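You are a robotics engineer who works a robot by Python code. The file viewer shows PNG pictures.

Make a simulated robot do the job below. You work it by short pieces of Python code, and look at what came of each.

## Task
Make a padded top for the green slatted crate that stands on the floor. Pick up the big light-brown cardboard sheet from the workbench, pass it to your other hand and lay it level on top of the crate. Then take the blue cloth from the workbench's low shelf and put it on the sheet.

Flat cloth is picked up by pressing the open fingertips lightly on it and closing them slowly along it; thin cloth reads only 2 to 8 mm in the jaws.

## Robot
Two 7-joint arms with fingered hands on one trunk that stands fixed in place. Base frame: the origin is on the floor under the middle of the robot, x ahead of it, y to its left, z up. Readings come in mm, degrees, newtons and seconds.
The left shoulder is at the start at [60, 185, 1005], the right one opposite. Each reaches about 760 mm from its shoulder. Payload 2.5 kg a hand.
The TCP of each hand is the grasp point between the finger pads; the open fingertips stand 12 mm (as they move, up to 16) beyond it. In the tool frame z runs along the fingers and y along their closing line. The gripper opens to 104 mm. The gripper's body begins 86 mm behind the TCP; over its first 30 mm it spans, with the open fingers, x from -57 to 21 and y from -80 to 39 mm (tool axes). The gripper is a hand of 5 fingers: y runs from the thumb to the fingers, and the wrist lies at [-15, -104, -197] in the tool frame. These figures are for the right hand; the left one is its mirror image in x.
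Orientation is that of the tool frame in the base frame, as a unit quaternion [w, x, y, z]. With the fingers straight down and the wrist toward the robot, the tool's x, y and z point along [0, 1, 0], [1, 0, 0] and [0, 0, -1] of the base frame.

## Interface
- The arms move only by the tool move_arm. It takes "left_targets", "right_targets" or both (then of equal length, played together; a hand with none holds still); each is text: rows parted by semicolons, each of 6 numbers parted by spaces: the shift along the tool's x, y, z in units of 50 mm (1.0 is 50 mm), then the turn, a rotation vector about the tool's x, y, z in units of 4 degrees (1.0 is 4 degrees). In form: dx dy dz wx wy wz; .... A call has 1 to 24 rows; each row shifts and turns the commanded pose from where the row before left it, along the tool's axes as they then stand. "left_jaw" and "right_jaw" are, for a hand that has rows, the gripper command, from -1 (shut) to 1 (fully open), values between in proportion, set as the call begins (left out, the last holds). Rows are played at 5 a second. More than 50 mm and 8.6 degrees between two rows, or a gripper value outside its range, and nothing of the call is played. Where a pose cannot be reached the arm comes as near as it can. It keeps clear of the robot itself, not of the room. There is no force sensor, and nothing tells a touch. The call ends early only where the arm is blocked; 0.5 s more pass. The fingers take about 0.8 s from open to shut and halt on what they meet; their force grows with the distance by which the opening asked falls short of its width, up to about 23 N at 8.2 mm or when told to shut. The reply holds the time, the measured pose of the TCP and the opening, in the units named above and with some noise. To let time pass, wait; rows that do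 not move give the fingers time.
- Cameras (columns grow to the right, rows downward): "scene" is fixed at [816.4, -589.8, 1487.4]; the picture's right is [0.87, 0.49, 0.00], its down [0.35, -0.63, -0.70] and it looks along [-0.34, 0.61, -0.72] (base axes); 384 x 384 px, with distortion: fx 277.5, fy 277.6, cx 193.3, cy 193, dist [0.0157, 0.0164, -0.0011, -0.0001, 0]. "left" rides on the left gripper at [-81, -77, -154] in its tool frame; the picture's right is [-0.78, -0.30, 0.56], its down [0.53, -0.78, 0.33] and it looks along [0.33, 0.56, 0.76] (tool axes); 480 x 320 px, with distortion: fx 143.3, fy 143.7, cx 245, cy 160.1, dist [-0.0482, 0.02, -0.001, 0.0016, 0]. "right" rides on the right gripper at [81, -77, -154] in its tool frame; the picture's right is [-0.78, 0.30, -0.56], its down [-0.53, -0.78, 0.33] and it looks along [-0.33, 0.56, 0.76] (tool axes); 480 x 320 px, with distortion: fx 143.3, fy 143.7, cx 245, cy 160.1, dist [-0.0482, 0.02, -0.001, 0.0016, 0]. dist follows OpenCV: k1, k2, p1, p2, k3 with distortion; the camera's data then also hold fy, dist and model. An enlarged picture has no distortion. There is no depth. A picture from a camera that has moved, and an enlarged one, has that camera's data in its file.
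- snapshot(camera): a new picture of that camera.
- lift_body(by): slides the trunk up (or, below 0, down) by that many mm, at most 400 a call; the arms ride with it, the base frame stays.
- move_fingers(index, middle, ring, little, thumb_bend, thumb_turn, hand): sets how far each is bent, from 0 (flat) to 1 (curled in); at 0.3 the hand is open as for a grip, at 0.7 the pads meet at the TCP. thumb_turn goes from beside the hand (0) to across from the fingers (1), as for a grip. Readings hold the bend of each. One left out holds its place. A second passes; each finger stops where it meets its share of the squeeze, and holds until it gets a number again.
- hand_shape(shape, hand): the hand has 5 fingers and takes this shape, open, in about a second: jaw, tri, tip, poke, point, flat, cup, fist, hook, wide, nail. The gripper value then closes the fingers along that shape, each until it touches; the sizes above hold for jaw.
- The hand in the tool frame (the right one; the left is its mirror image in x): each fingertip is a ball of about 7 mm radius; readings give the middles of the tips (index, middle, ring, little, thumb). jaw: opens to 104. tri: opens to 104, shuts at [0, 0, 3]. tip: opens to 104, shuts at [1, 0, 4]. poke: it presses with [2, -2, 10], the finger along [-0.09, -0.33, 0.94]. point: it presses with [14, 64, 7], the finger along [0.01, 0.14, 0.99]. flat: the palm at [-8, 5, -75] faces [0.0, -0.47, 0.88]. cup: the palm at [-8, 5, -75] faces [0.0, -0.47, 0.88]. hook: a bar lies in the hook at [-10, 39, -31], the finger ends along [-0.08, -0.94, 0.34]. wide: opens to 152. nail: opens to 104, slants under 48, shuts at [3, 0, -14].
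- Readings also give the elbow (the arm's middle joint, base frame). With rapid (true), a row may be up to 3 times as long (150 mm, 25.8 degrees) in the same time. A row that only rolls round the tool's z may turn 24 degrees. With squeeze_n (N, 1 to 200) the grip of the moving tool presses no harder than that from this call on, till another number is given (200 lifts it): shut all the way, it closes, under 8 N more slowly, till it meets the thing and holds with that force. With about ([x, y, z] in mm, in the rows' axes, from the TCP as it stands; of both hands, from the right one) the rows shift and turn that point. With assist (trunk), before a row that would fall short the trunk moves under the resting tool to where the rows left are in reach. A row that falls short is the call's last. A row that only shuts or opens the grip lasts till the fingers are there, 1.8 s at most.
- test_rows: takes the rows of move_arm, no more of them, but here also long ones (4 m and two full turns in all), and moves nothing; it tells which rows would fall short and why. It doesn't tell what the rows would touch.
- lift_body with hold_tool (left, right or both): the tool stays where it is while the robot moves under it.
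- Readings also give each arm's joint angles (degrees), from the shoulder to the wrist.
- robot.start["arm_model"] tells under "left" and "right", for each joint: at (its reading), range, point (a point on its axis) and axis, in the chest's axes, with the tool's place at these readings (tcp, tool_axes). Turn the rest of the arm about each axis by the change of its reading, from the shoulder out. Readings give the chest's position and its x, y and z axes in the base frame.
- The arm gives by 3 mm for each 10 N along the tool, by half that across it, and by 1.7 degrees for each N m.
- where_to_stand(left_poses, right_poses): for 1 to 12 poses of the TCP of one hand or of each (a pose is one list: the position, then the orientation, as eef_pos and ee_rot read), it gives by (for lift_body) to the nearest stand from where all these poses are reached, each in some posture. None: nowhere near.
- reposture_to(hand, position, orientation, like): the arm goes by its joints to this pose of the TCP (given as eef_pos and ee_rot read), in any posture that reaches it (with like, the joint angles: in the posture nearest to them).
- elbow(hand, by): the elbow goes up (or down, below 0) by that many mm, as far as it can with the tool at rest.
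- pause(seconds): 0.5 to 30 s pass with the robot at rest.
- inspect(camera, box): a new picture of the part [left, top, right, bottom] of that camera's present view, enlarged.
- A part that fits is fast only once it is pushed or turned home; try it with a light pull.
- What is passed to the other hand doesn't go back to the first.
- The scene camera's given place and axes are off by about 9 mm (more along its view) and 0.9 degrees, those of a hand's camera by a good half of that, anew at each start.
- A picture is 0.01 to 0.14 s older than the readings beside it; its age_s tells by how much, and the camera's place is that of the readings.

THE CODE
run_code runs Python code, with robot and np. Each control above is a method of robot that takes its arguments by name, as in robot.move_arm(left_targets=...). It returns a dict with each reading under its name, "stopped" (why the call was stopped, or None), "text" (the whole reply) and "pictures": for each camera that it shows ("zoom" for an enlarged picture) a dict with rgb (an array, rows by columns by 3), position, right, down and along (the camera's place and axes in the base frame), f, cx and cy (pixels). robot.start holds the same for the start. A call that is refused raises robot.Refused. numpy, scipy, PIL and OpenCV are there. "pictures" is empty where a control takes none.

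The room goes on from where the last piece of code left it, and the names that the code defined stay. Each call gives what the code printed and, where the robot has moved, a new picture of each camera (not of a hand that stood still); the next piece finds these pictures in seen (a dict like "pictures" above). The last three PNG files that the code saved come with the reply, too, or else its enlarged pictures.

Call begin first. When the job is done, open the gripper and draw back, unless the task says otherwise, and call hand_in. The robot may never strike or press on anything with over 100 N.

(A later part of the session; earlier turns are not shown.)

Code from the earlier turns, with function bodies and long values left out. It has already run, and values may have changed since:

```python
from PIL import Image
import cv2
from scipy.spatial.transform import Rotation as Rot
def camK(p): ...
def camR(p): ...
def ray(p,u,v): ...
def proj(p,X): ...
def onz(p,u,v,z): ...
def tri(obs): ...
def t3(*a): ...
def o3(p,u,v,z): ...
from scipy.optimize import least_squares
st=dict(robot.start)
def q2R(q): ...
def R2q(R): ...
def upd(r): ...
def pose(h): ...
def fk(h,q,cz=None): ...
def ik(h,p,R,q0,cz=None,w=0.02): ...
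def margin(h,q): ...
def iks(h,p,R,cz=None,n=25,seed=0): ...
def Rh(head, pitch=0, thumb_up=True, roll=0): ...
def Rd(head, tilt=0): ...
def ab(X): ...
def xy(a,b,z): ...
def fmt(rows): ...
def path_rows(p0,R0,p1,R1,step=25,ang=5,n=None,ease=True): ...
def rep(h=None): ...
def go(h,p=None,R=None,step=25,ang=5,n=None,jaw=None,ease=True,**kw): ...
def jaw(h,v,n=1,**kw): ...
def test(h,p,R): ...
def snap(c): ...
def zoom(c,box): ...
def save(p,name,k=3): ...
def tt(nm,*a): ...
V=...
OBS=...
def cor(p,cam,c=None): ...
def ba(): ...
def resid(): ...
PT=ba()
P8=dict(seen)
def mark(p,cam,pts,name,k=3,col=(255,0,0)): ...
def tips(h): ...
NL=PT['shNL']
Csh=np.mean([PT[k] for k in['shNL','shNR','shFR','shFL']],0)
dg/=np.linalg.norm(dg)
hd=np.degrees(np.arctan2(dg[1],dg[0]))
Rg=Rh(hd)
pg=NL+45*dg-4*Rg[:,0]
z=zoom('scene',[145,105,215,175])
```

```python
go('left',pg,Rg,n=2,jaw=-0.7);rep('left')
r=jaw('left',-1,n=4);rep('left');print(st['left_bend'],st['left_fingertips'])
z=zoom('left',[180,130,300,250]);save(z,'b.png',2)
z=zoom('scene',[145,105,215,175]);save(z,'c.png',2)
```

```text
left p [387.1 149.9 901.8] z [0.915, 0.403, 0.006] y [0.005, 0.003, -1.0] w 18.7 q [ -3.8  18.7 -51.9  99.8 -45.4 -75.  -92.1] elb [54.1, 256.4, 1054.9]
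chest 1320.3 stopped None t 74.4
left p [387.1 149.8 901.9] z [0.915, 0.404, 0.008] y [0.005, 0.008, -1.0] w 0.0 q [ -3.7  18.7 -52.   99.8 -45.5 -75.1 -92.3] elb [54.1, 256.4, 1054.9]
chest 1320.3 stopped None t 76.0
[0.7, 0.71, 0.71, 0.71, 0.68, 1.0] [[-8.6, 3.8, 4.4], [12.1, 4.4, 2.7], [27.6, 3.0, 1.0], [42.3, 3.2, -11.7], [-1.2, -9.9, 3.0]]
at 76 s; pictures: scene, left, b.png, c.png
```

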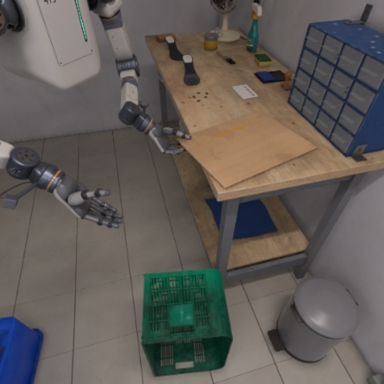

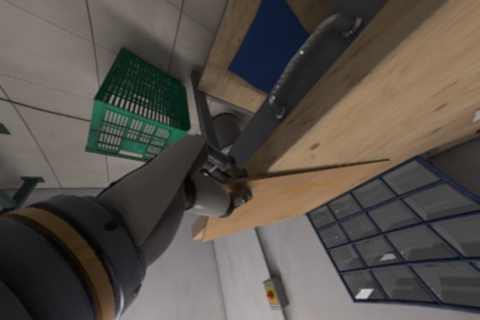

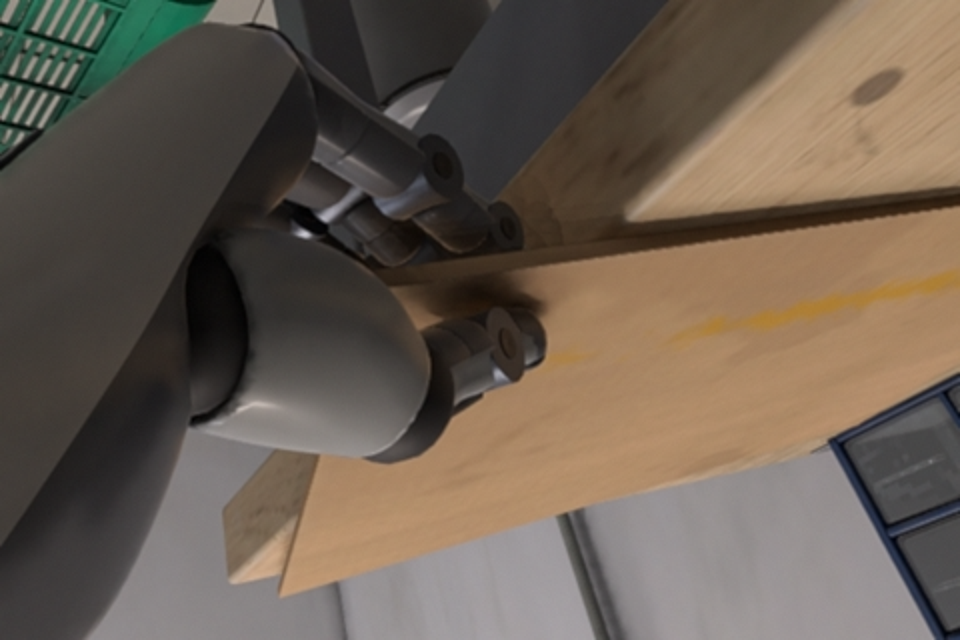

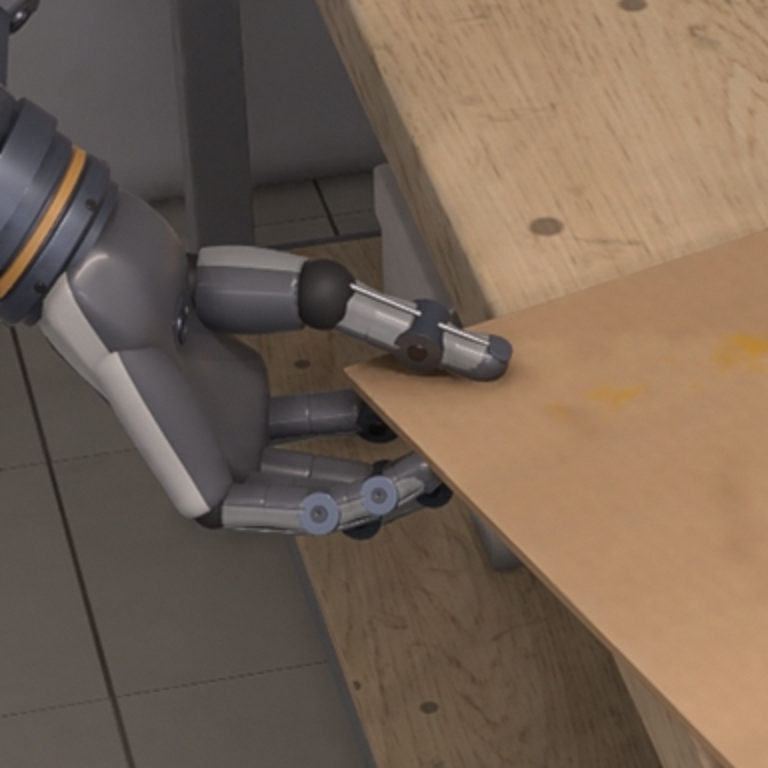

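```python
SH=np.array([PT[k] for k in['shNL','shNR','shFR','shFL']]);SH[:,2]=904
p,R=pose('left');SHL=(SH-p)@R;print(SHL)
go('left',pg+[0,0,30],Rg,step=6);rep('left');print(st['left_bend'],st['left_fingertips'])
def over(p,cam,polys,name,k=2):
    im=cv2.resize(p['rgb'],None,fx=k,fy=k,interpolation=cv2.INTER_CUBIC).copy();c=cor(p,cam)
    for poly,col in polys:
        poly=np.array(poly,float)
        for i in range(len(poly)):
            X=np.linspace(poly[i],poly[(i+1)%len(poly)],16)
            dep=(X-c['position'])@c['along'];ok=dep>0.3*np.linalg.norm(X-c['position'],axis=1)
            for j,((u,v),o) in enumerate(zip(proj(c,X),ok)):
                if o and abs(u)<5000 and abs(v)<5000: cv2.circle(im,(int(round((u+.5)*k-.5)),int(round((v+.5)*k-.5))),4 if j==0 else 1,col,1 if j==0 else -1)
    Image.fromarray(im).save(name)
def held(h,loc):
    p,R=pose(h);return p+loc@R.T
z=zoom('scene',[165,75,335,205]);over(z,'scene',[(held('left',SHL),(255,0,0)),(SH,(0,0,255))],'a.png',3);ZS=z
z=snap('left');over(z,'left',[(held('left',SHL),(255,0,0)),(SH,(0,0,255))],'b.png',3);ZL=z
```

```text
[[   3.6   -2.5  -45.7]
 [ 242.1   -2.3  132.3]
 [   2.     1.7  453.9]
 [-237.1    1.4  272.3]]
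left p [387.2 149.8 932.9] z [0.913, 0.409, -0.004] y [-0.0, -0.008, -1.0] w 0.0 q [ -4.1  19.9 -50.9 107.8 -42.9 -79.2 -97.2] elb [55.4, 263.5, 1060.6]
chest 1320.3 stopped None t 80.2
[0.7, 0.71, 0.71, 0.72, 0.68, 1.0] [[-4.2, 5.1, 3.5], [10.1, 4.7, 4.9], [27.4, 3.6, 0.0], [43.4, 1.3, -14.1], [-0.7, -9.1, 2.6]]
at 81 s; pictures: scene, right, left, a.png, b.png
```

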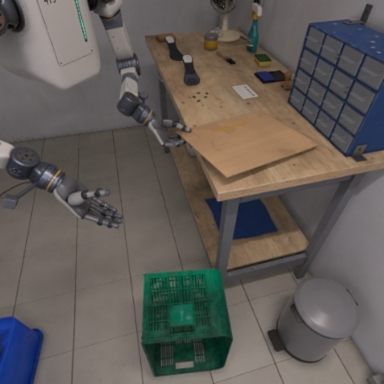

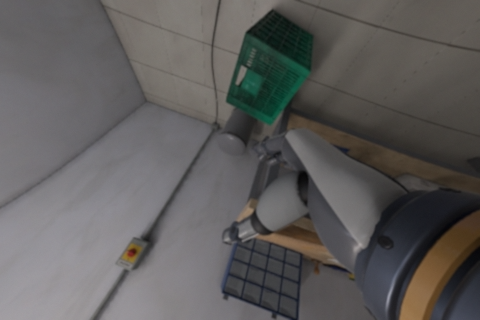

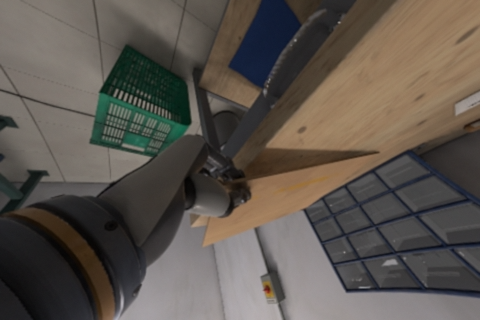

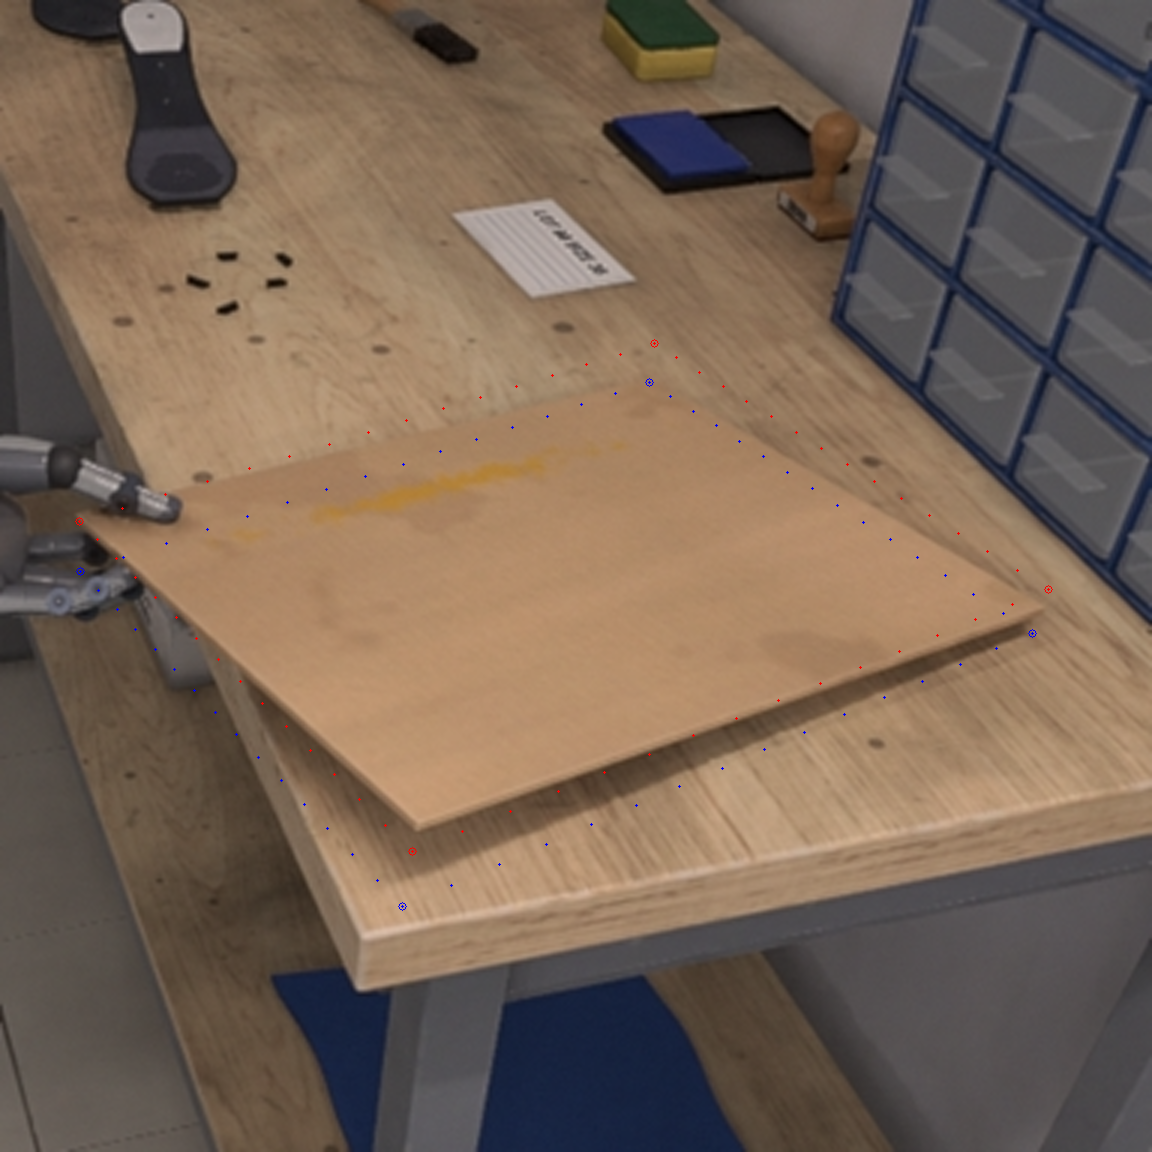

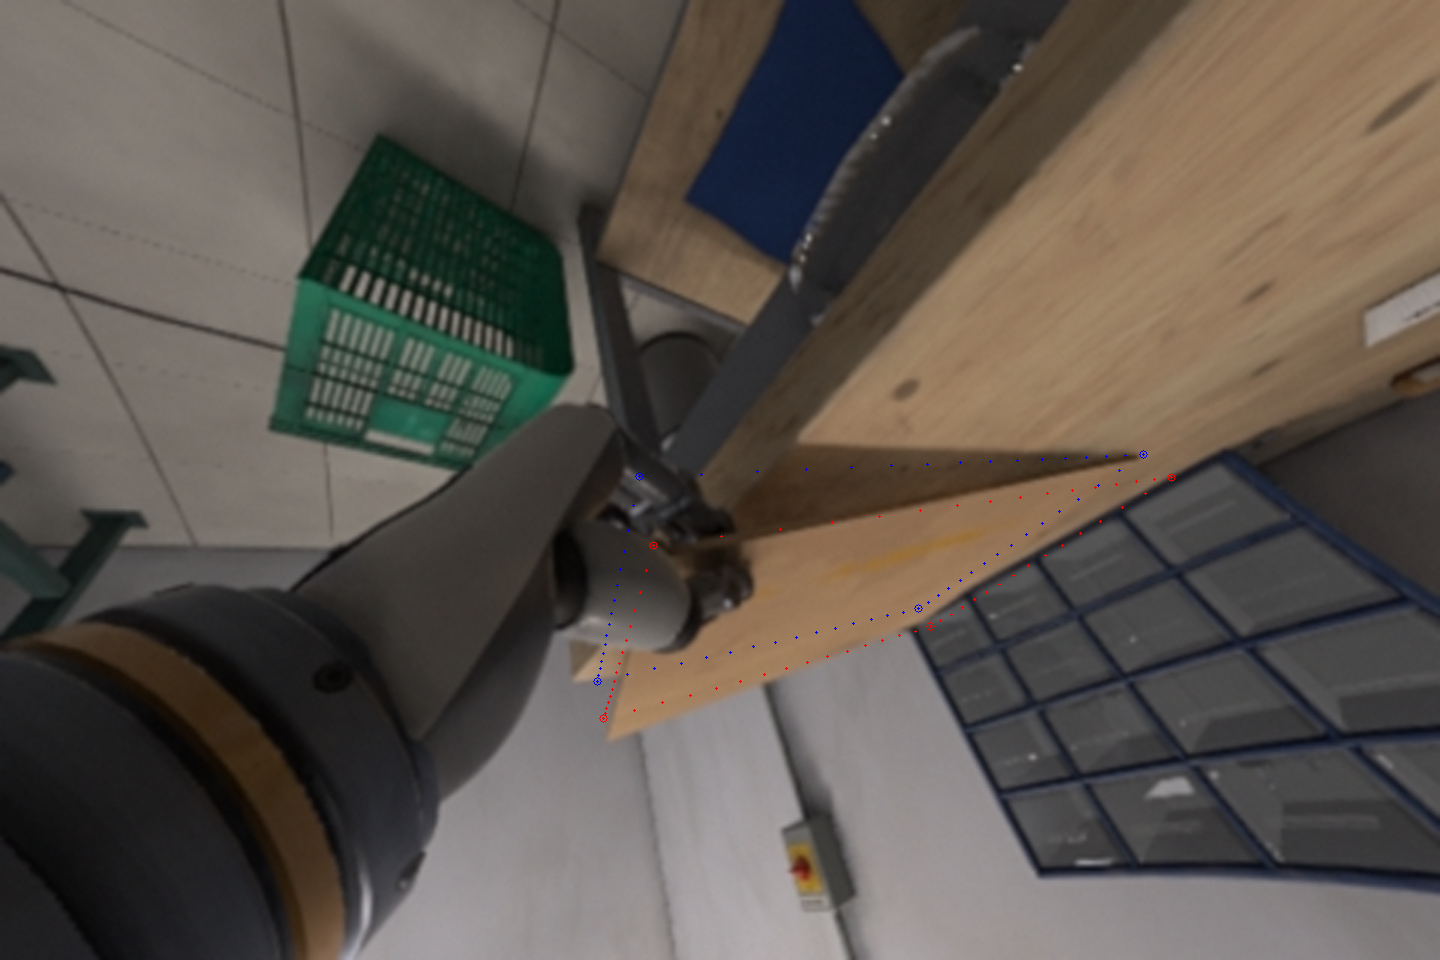

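```python
go('left',pg+[0,0,80],Rg,step=8);rep('left');print(st['left_bend'],st['left_fingertips'])
z=zoom('scene',[165,65,335,195]);over(z,'scene',[(held('left',SHL),(255,0,0)),(SH,(0,0,255))],'a.png',3);ZS=z
z=snap('left');over(z,'left',[(held('left',SHL),(255,0,0)),(SH,(0,0,255))],'b.png',3);ZL=z
```

```text
left p [385.9 149.1 982.4] z [0.914, 0.405, -0.002] y [-0.002, -0.0, -1.0] w 0.0 q [  -3.5   20.4  -50.1  118.5  -41.1  -86.9 -105.3] elb [55.4, 266.9, 1061.8]
chest 1320.3 stopped None t 85.1
[0.7, 0.71, 0.71, 0.72, 0.69, 1.0] [[-4.2, 5.1, 3.5], [10.1, 4.7, 4.9], [28.4, 1.8, -0.4], [43.4, 1.3, -14.1], [0.2, -10.2, 3.4]]
at 86 s; pictures: scene, left, a.png, b.png
```

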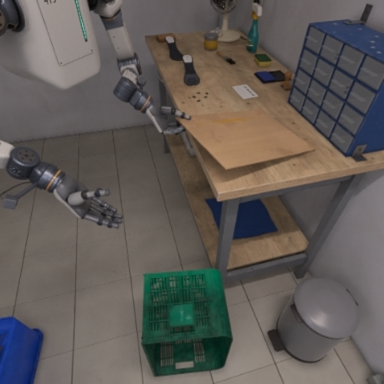

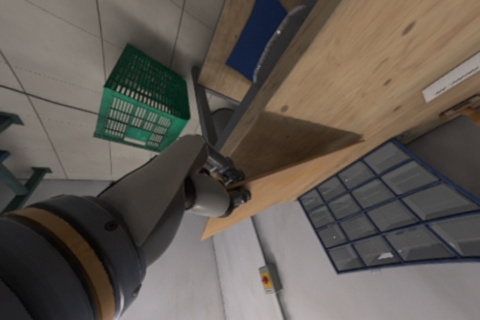

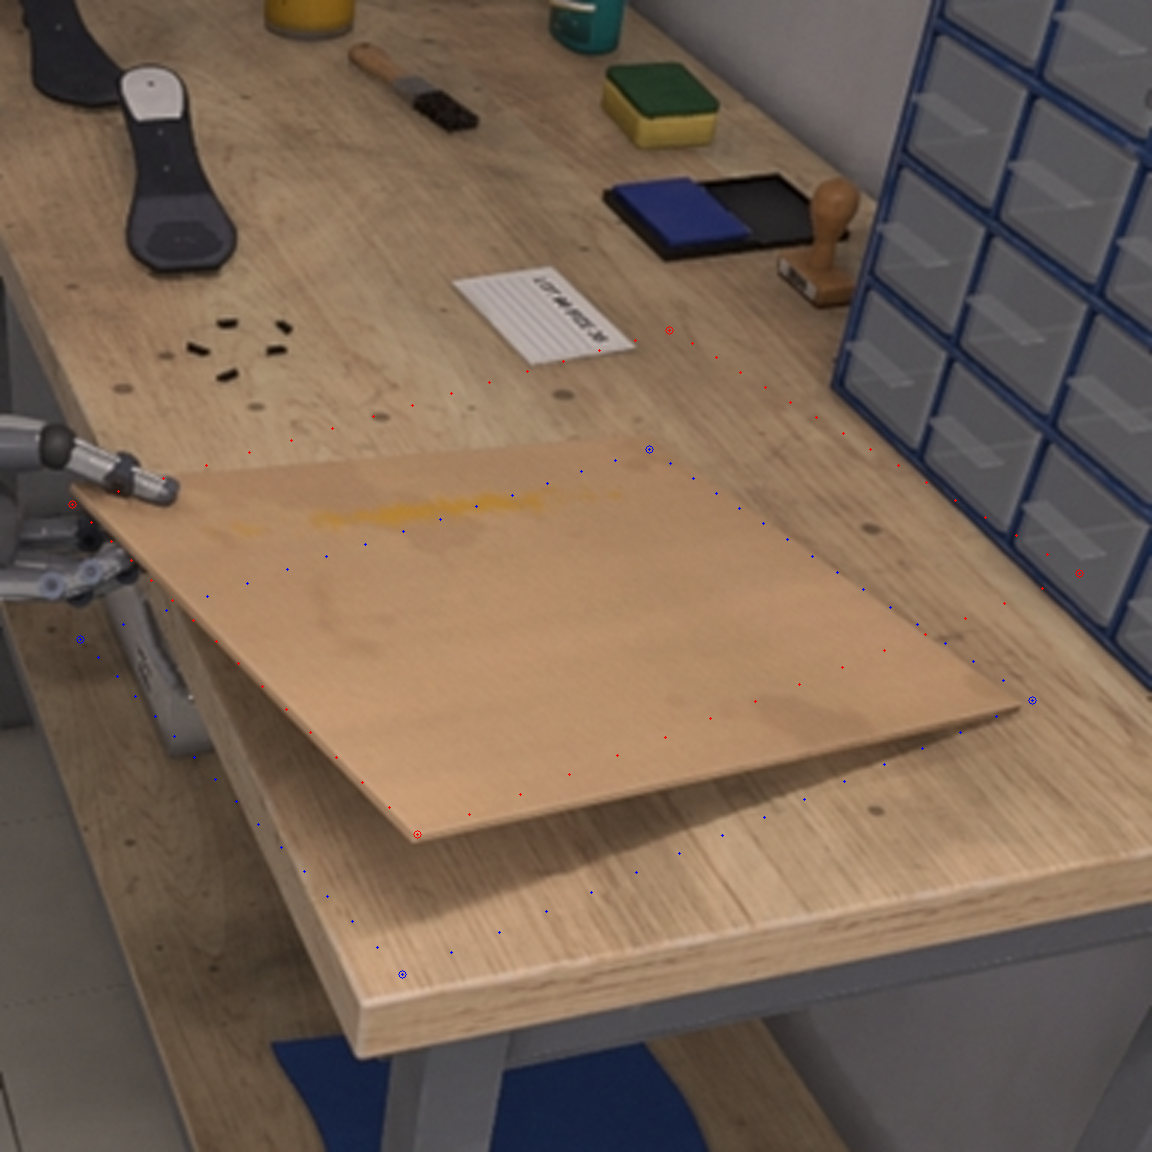

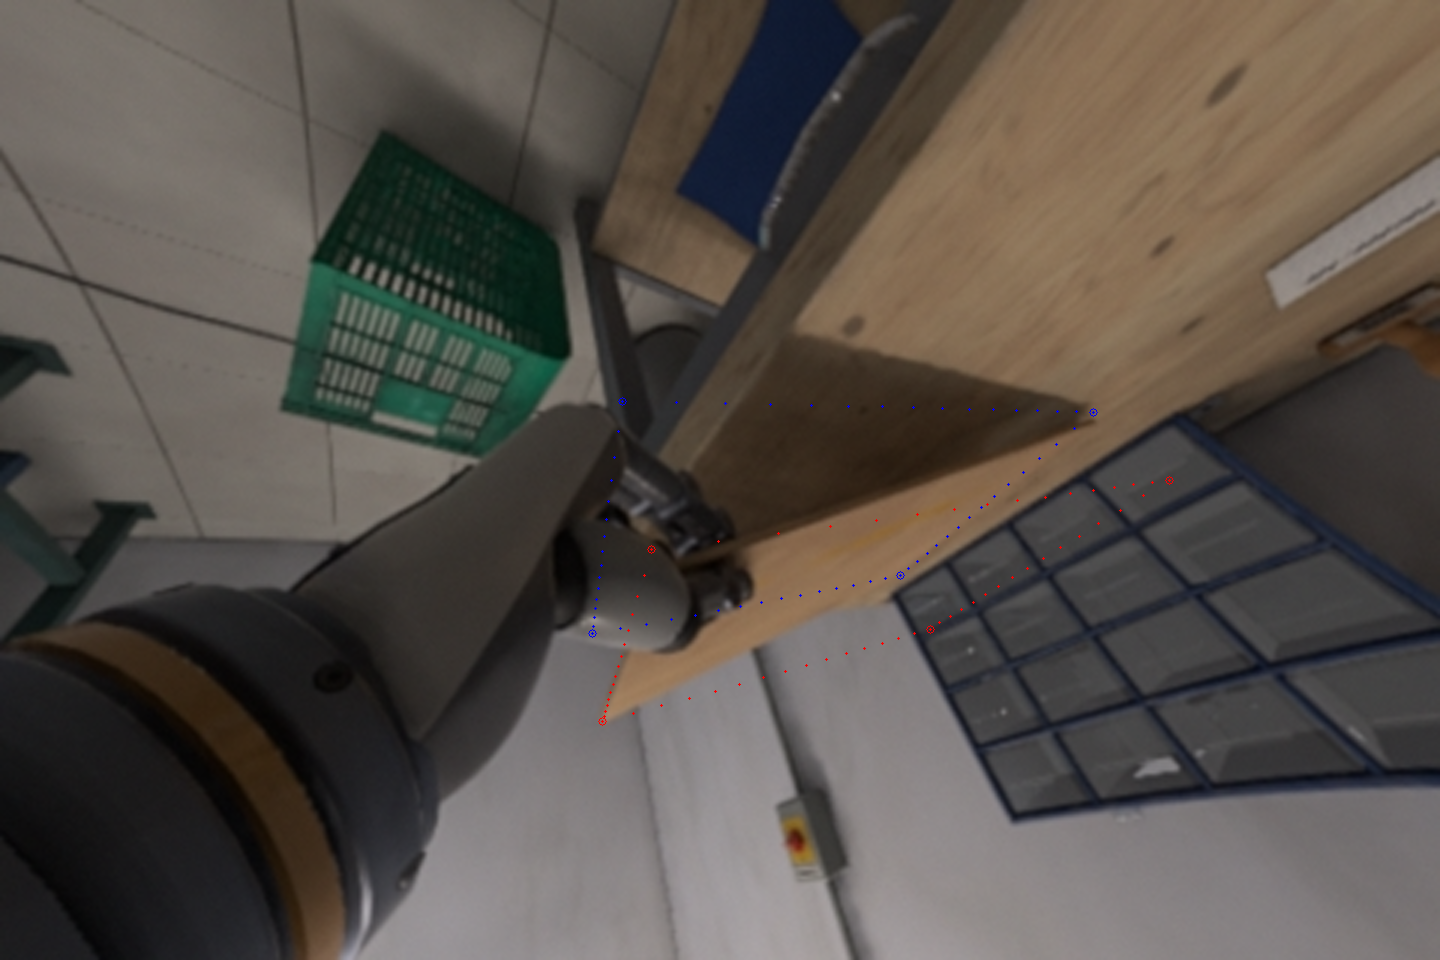

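```python
r=upd(robot.lift_body(by=80,hold_tool='left'));rep('left')
print(test('left',pg+[0,0,70],Rh(hd,14)))
go('left',pg+[0,0,70],Rh(hd,14),step=8,ang=1.5);rep('left');print(st['left_bend'],st['left_fingertips'])
z=zoom('scene',[165,65,335,195]);over(z,'scene',[(held('left',SHL),(255,0,0)),(SH,(0,0,255))],'a.png',3);ZS=z
z=snap('left');over(z,'left',[(held('left',SHL),(255,0,0)),(SH,(0,0,255))],'b.png',3);ZL=z
z=zoom('scene',[160,90,210,140]);save(z,'c.png',2)
```

```text
left p [386.1 148.6 982.7] z [0.915, 0.404, -0.001] y [-0.001, -0.001, -1.0] w 0.0 q [ -3.9  18.9 -51.9 100.  -45.  -75.  -92.1] elb [53.3, 256.2, 1140.6]
chest 1400.6 stopped None t 89.9
every row is in reach
left fingertips at the last pose, as now bent (base frame): [[388.0, 158.0, 967.0], [394.0, 143.0, 967.0], [398.0, 127.0, 969.0], [392.0, 107.0, 967.0], [386.0, 151.0, 981.0]]
left p [385.  150.7 970.2] z [0.888, 0.392, 0.242] y [0.22, 0.101, -0.97] w 0.0 q [ -2.7  15.7 -56.9  83.8 -64.6 -73.  -74.3] elb [59.4, 239.5, 1133.4]
chest 1400.6 stopped None t 92.9
[0.7, 0.71, 0.71, 0.72, 0.69, 1.0] [[-4.2, 5.1, 3.5], [10.6, 4.4, 4.4], [27.7, 3.3, 1.0], [43.4, 1.3, -14.1], [0.0, -9.1, 2.7]]
at 95 s; pictures: scene, right, left, a.png, b.png, c.png
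```

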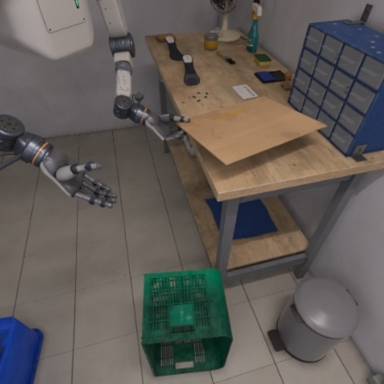

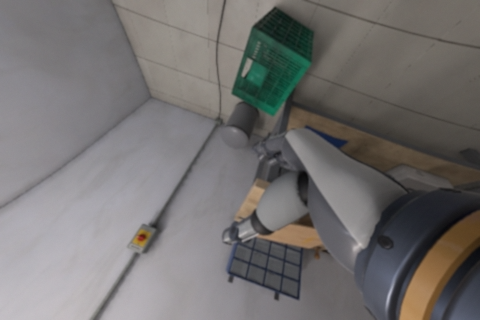

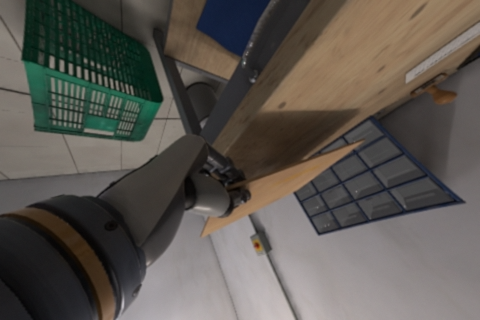

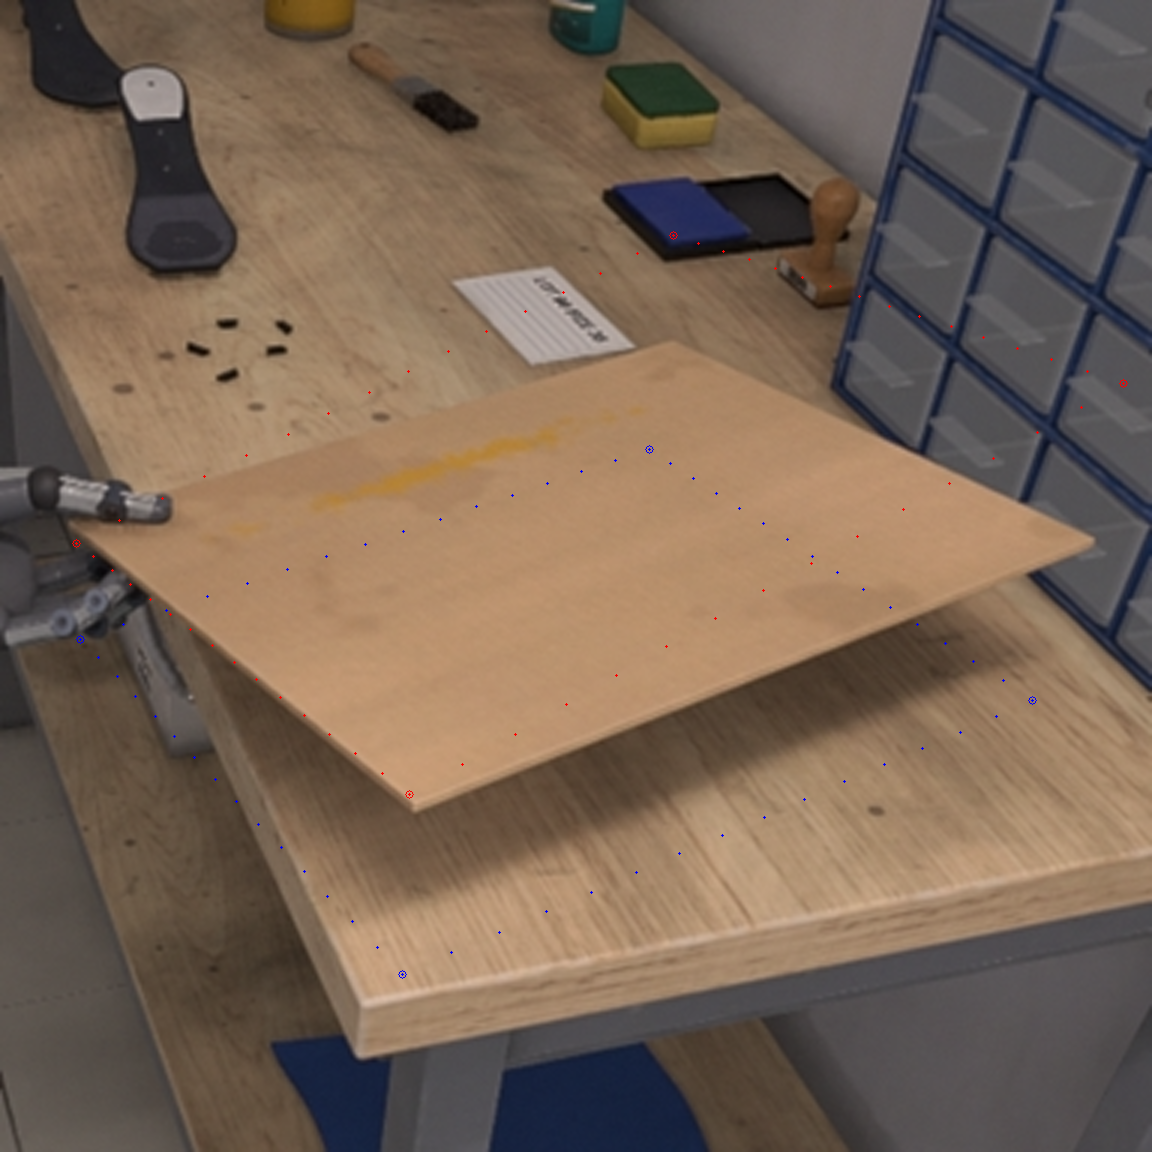

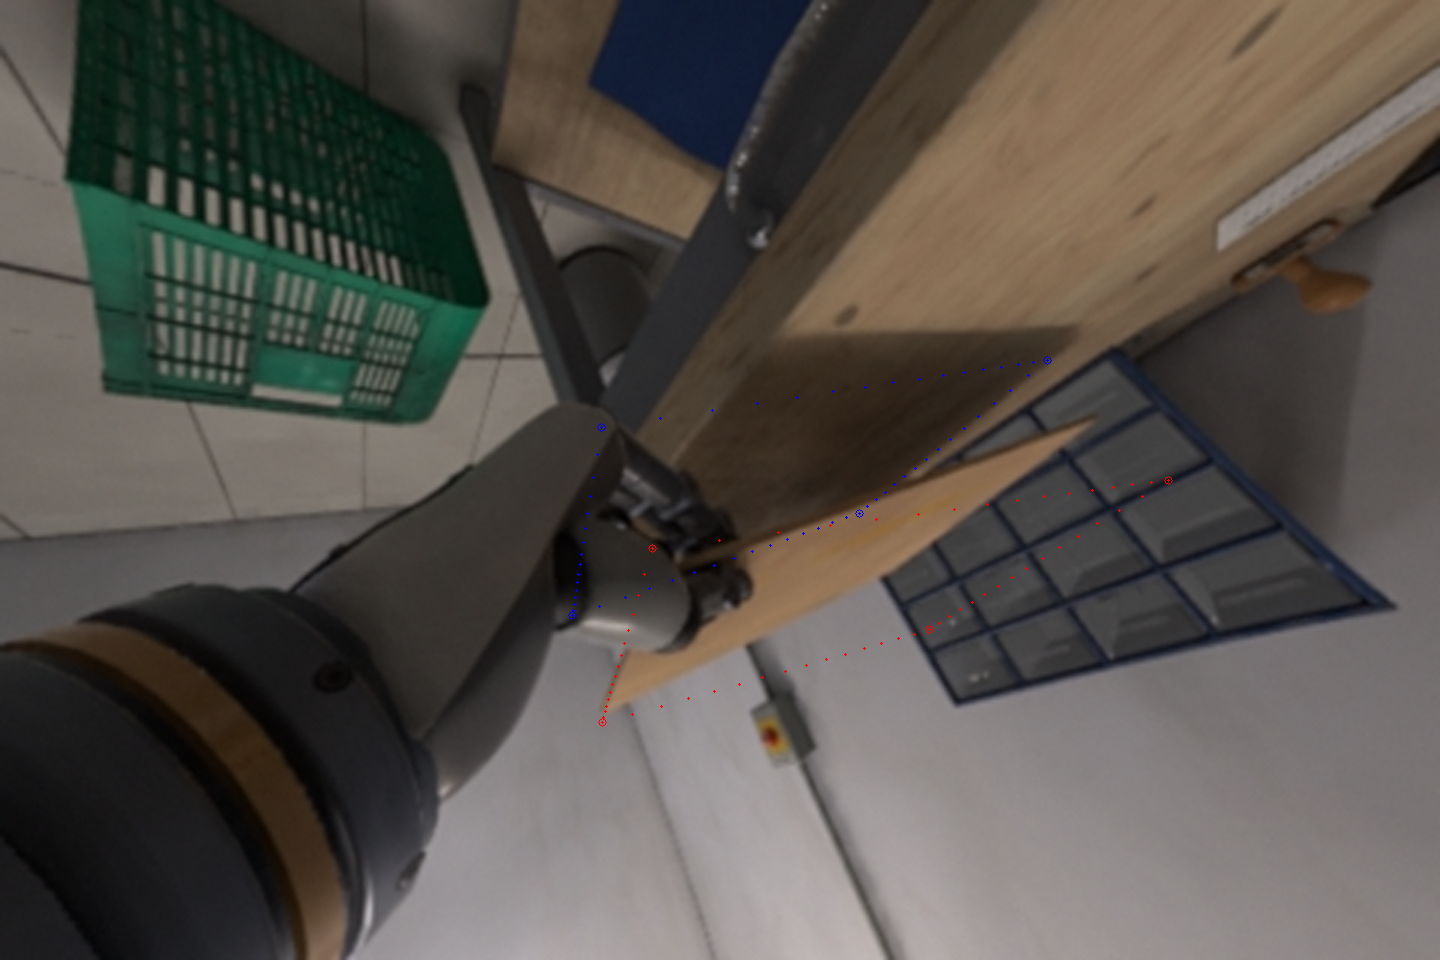

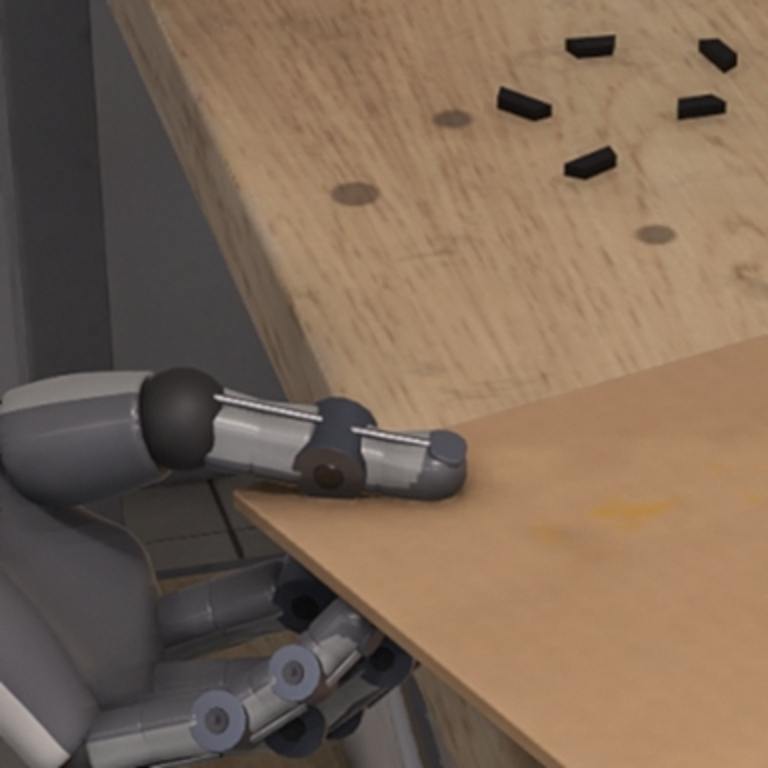

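```python
W,Ln=298.5,400.
SM=np.array([[0,0,0],[W,0,0],[W,Ln,0],[0,Ln,0.]])  # NL NR FR FL, top face
def fit_sheet(obs,T0,extra=None):
    def f(x):
        R=Rot.from_rotvec(x[3:]).as_matrix()@T0[1];t=T0[0]+x[:3];res=[]
        for p,cam,k,i,uv in obs:
            res.append((proj(cor(p,cam),t+R@SM[i])[0]-((np.array(uv)+.5)/k-.5)))
        if extra: res.append(extra(t,R))
        return np.concatenate(res)
    s=least_squares(f,np.zeros(6));x=s.x
    R=Rot.from_rotvec(x[3:]).as_matrix()@T0[1];t=T0[0]+x[:3]
    print('res',s.fun);print('corners',(t+SM@R.T).round(1).tolist(),'head',np.degrees(np.arctan2(R[1,1],R[0,1])).round(1),'pitch',np.degrees(np.arcsin(R[2,1])).round(1),'roll',np.degrees(np.arcsin(R[2,0])).round(1));return t,R
Rs0=Rot.from_euler('z',60.7-90,degrees=True).as_matrix()
T=fit_sheet([(ZS,'scene',3,0,(68,522)),(ZS,'scene',3,1,(415,804)),(ZS,'scene',3,2,(1096,539)),(ZS,'scene',3,3,(672,341)),(ZL,'left',3,1,(606,712)),(ZL,'left',3,3,(1098,419))],(np.array([347,128,970.]),Rs0))
p,R=pose('left');TL=(R.T@(T[0]-p),R.T@T[1]);print(TL)
print('tips in sheet frame',(tips('left')-T[0])@T[1])
```

```text
res [ 1.8  0.4  0.3 -0.1 -1.7  0.1  0.4  0.5 -1.2  1.1  1.1  0.9]
corners [[344.5, 129.2, 972.7], [602.8, -17.9, 999.0], [800.8, 329.6, 999.5], [542.4, 476.8, 973.2]] head 60.3 pitch 0.1 roll 5.1
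(array([  3.2, -13.5, -43.8]), array([[ 0.8, -0.6, -0.1],
       [ 0.1,  0.2, -1. ],
       [ 0.6,  0.8,  0.2]]))
tips in sheet frame [[ 23.3  44.9  -8.7]
 [ 35.6  36.7  -9. ]
 [ 47.2  23.7  -9.8]
 [ 50.7   2.2 -11.9]
 [ 25.4  39.    4.7]]
at 95 s; pictures: none, as the robot has not moved
```

```python
def sheet(h,TT):
    p,R=pose(h);return p+R@TT[0],R@TT[1]
def hand_for(TT,t,Rs):
    R=Rs@TT[1].T;return t-R@TT[0],R
Rs=Rot.from_euler('z',58-90,degrees=True).as_matrix()
pl,Rl=hand_for(TL,np.array([350,140,1005.]),Rs);print(pl,test('left',pl,Rl))
go('left',pl,Rl,step=8,ang=1.2);rep('left')
t,Rs_=sheet('left',TL)
pr=t+Rs_@np.array([155,33,-4.]);Rr=Rh(58,11);pre=pr-75*Rs_[:,1];print(pr,pre)
mid=np.array([pre[0]-20,pre[1]-110,pre[2]+10])
print(test('right',mid,Rr))
go('right',mid,Rr,step=30,jaw=0.1);rep('right')
print(test('right',pre,Rr))
go('right',pre,Rr,step=20);rep()
t,Rs_=sheet('left',TL)
z=zoom('scene',[160,55,340,205]);over(z,'scene',[(t+SM@Rs_.T,(255,0,0))],'a.png',3);ZS=z
z=snap('right');over(z,'right',[(t+SM@Rs_.T,(255,0,0))],'b.png',3);ZR=z
```

```text
[ 391.1  160.  1000.3] every row is in reach
left fingertips at the last pose, as now bent (base frame): [[394.0, 167.0, 998.0], [400.0, 151.0, 995.0], [403.0, 136.0, 997.0], [395.0, 116.0, 995.0], [393.0, 160.0, 1011.0]]
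left p [ 391.6  161.9 1001. ] z [0.916, 0.354, 0.189] y [0.15, 0.135, -0.98] w 0.0 q [ -3.7  20.7 -54.7  96.2 -57.4 -74.4 -87.6] elb [54.0, 265.4, 1139.9]
chest 1400.6 stopped None t 98.4
[ 500.    88.7 1002. ] [ 460.8   24.8 1002.2]
every row is in reach
right fingertips at the last pose, as now bent (base frame): [[454.0, -77.0, 956.0], [441.0, -67.0, 955.0], [425.0, -61.0, 954.0], [401.0, -69.0, 953.0], [436.0, -95.0, 1072.0]]
right p [ 441.6  -85.3 1011.4] z [0.521, 0.831, 0.195] y [0.107, 0.163, -0.981] w 56.9 q [  14.9   46.4  -54.    84.7  -44.4   21.4 -102.2] elb [120.8, -369.7, 1213.1]
chest 1400.6 stopped None t 101.1
every row is in reach
right fingertips at the last pose, as now bent (base frame): [[471.0, 30.0, 970.0], [457.0, 39.0, 969.0], [442.0, 44.0, 967.0], [423.0, 43.0, 964.0], [459.0, 21.0, 1039.0]]
left p [ 391.6  161.9 1000.9] z [0.916, 0.353, 0.19] y [0.151, 0.136, -0.979] w 0.0 q [ -3.7  20.6 -54.8  96.1 -57.4 -74.4 -87.6] elb [54.0, 265.4, 1139.9]
right p [ 460.6   24.7 1004.4] z [0.523, 0.832, 0.186] y [0.098, 0.158, -0.983] w 56.9 q [ 29.3  32.9 -73.7  80.  -51.5   6.  -89.1] elb [180.2, -313.5, 1201.7]
chest 1400.6 stopped None t 103.2
at 103 s; pictures: scene, right, left, a.png, b.png
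```

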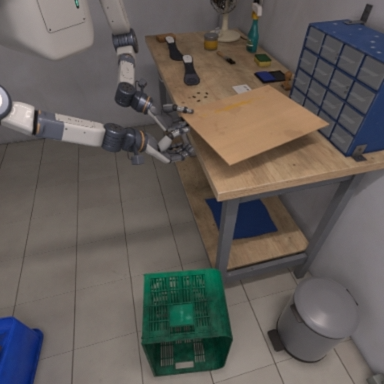

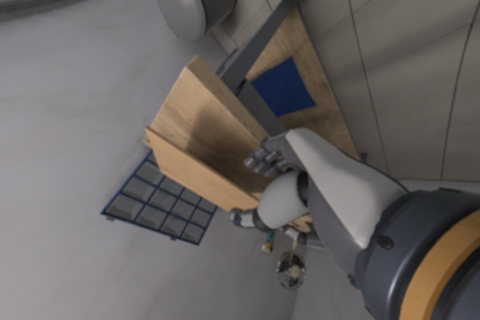

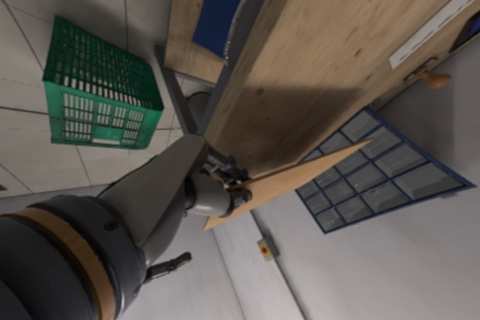

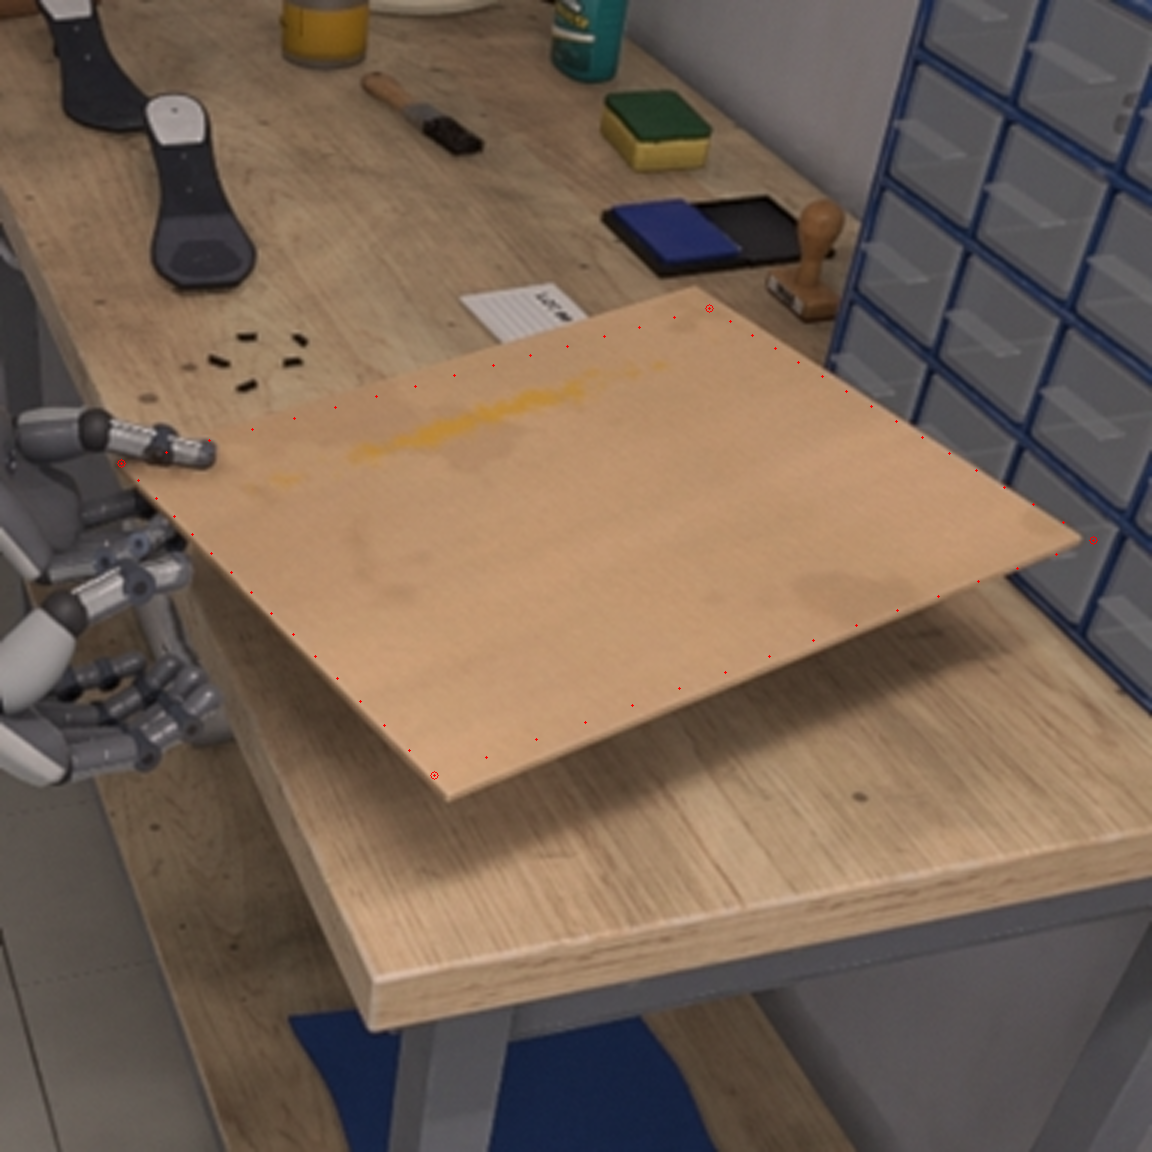

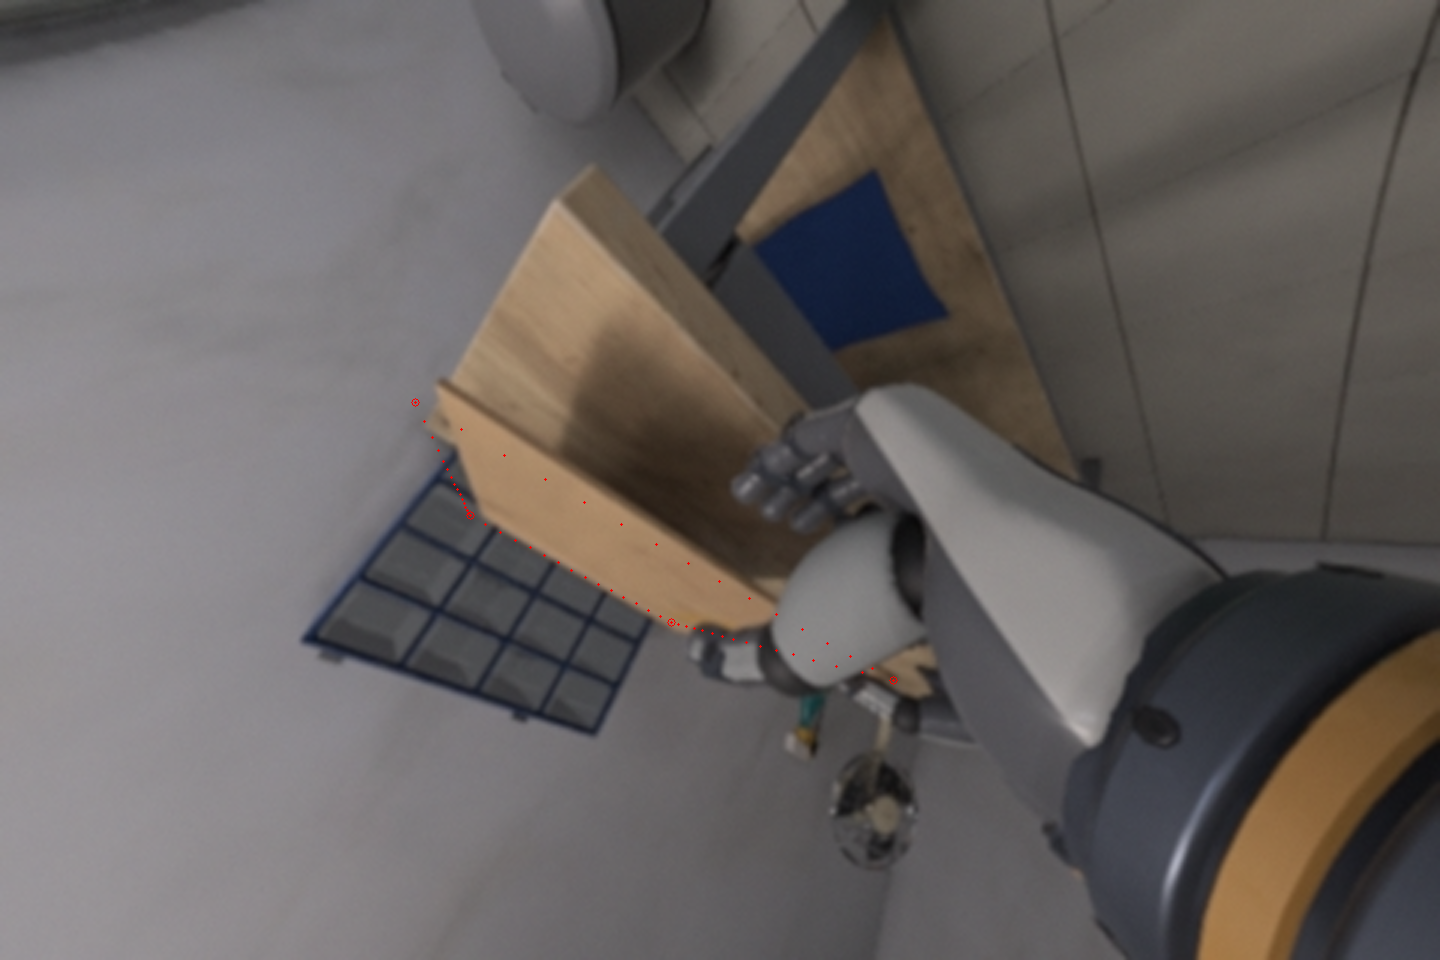

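```python
ZL=seen['left'];save(ZL,'a.png')
T=fit_sheet([(ZS,'scene',3,0,(116,453)),(ZS,'scene',3,1,(449,794)),(ZS,'scene',3,2,(1083,536)),(ZS,'scene',3,3,(697,286)),(ZR,'right',3,1,(437,387)),(ZR,'right',3,2,(482,514))],(t,Rs_))
print('tips in sheet frame',(tips('left')-T[0])@T[1])
z=zoom('scene',[155,55,335,205]);over(z,'scene',[(T[0]+SM@T[1].T,(255,0,0))],'b.png',3)
over(ZL,'left',[(T[0]+SM@T[1].T,(255,0,0))],'a.png',3)
```

```text
res [ 1.1  0.7 -0.4 -0.6 -0.8  0.5  0.3 -0.7 -0.4 -0.2  0.3  0.7]
corners [[350.8, 139.5, 1011.5], [609.6, -8.2, 994.0], [808.1, 339.1, 998.6], [549.3, 486.8, 1016.1]] head 60.2 pitch 0.7 roll -3.4
tips in sheet frame [[ 18.8  50.  -12.8]
 [ 37.1  37.5 -14.8]
 [ 49.1  22.5 -12.9]
 [ 49.    4.4 -13.7]
 [ 24.1  41.4   1.5]]
at 103 s; pictures: b.png, a.png
```

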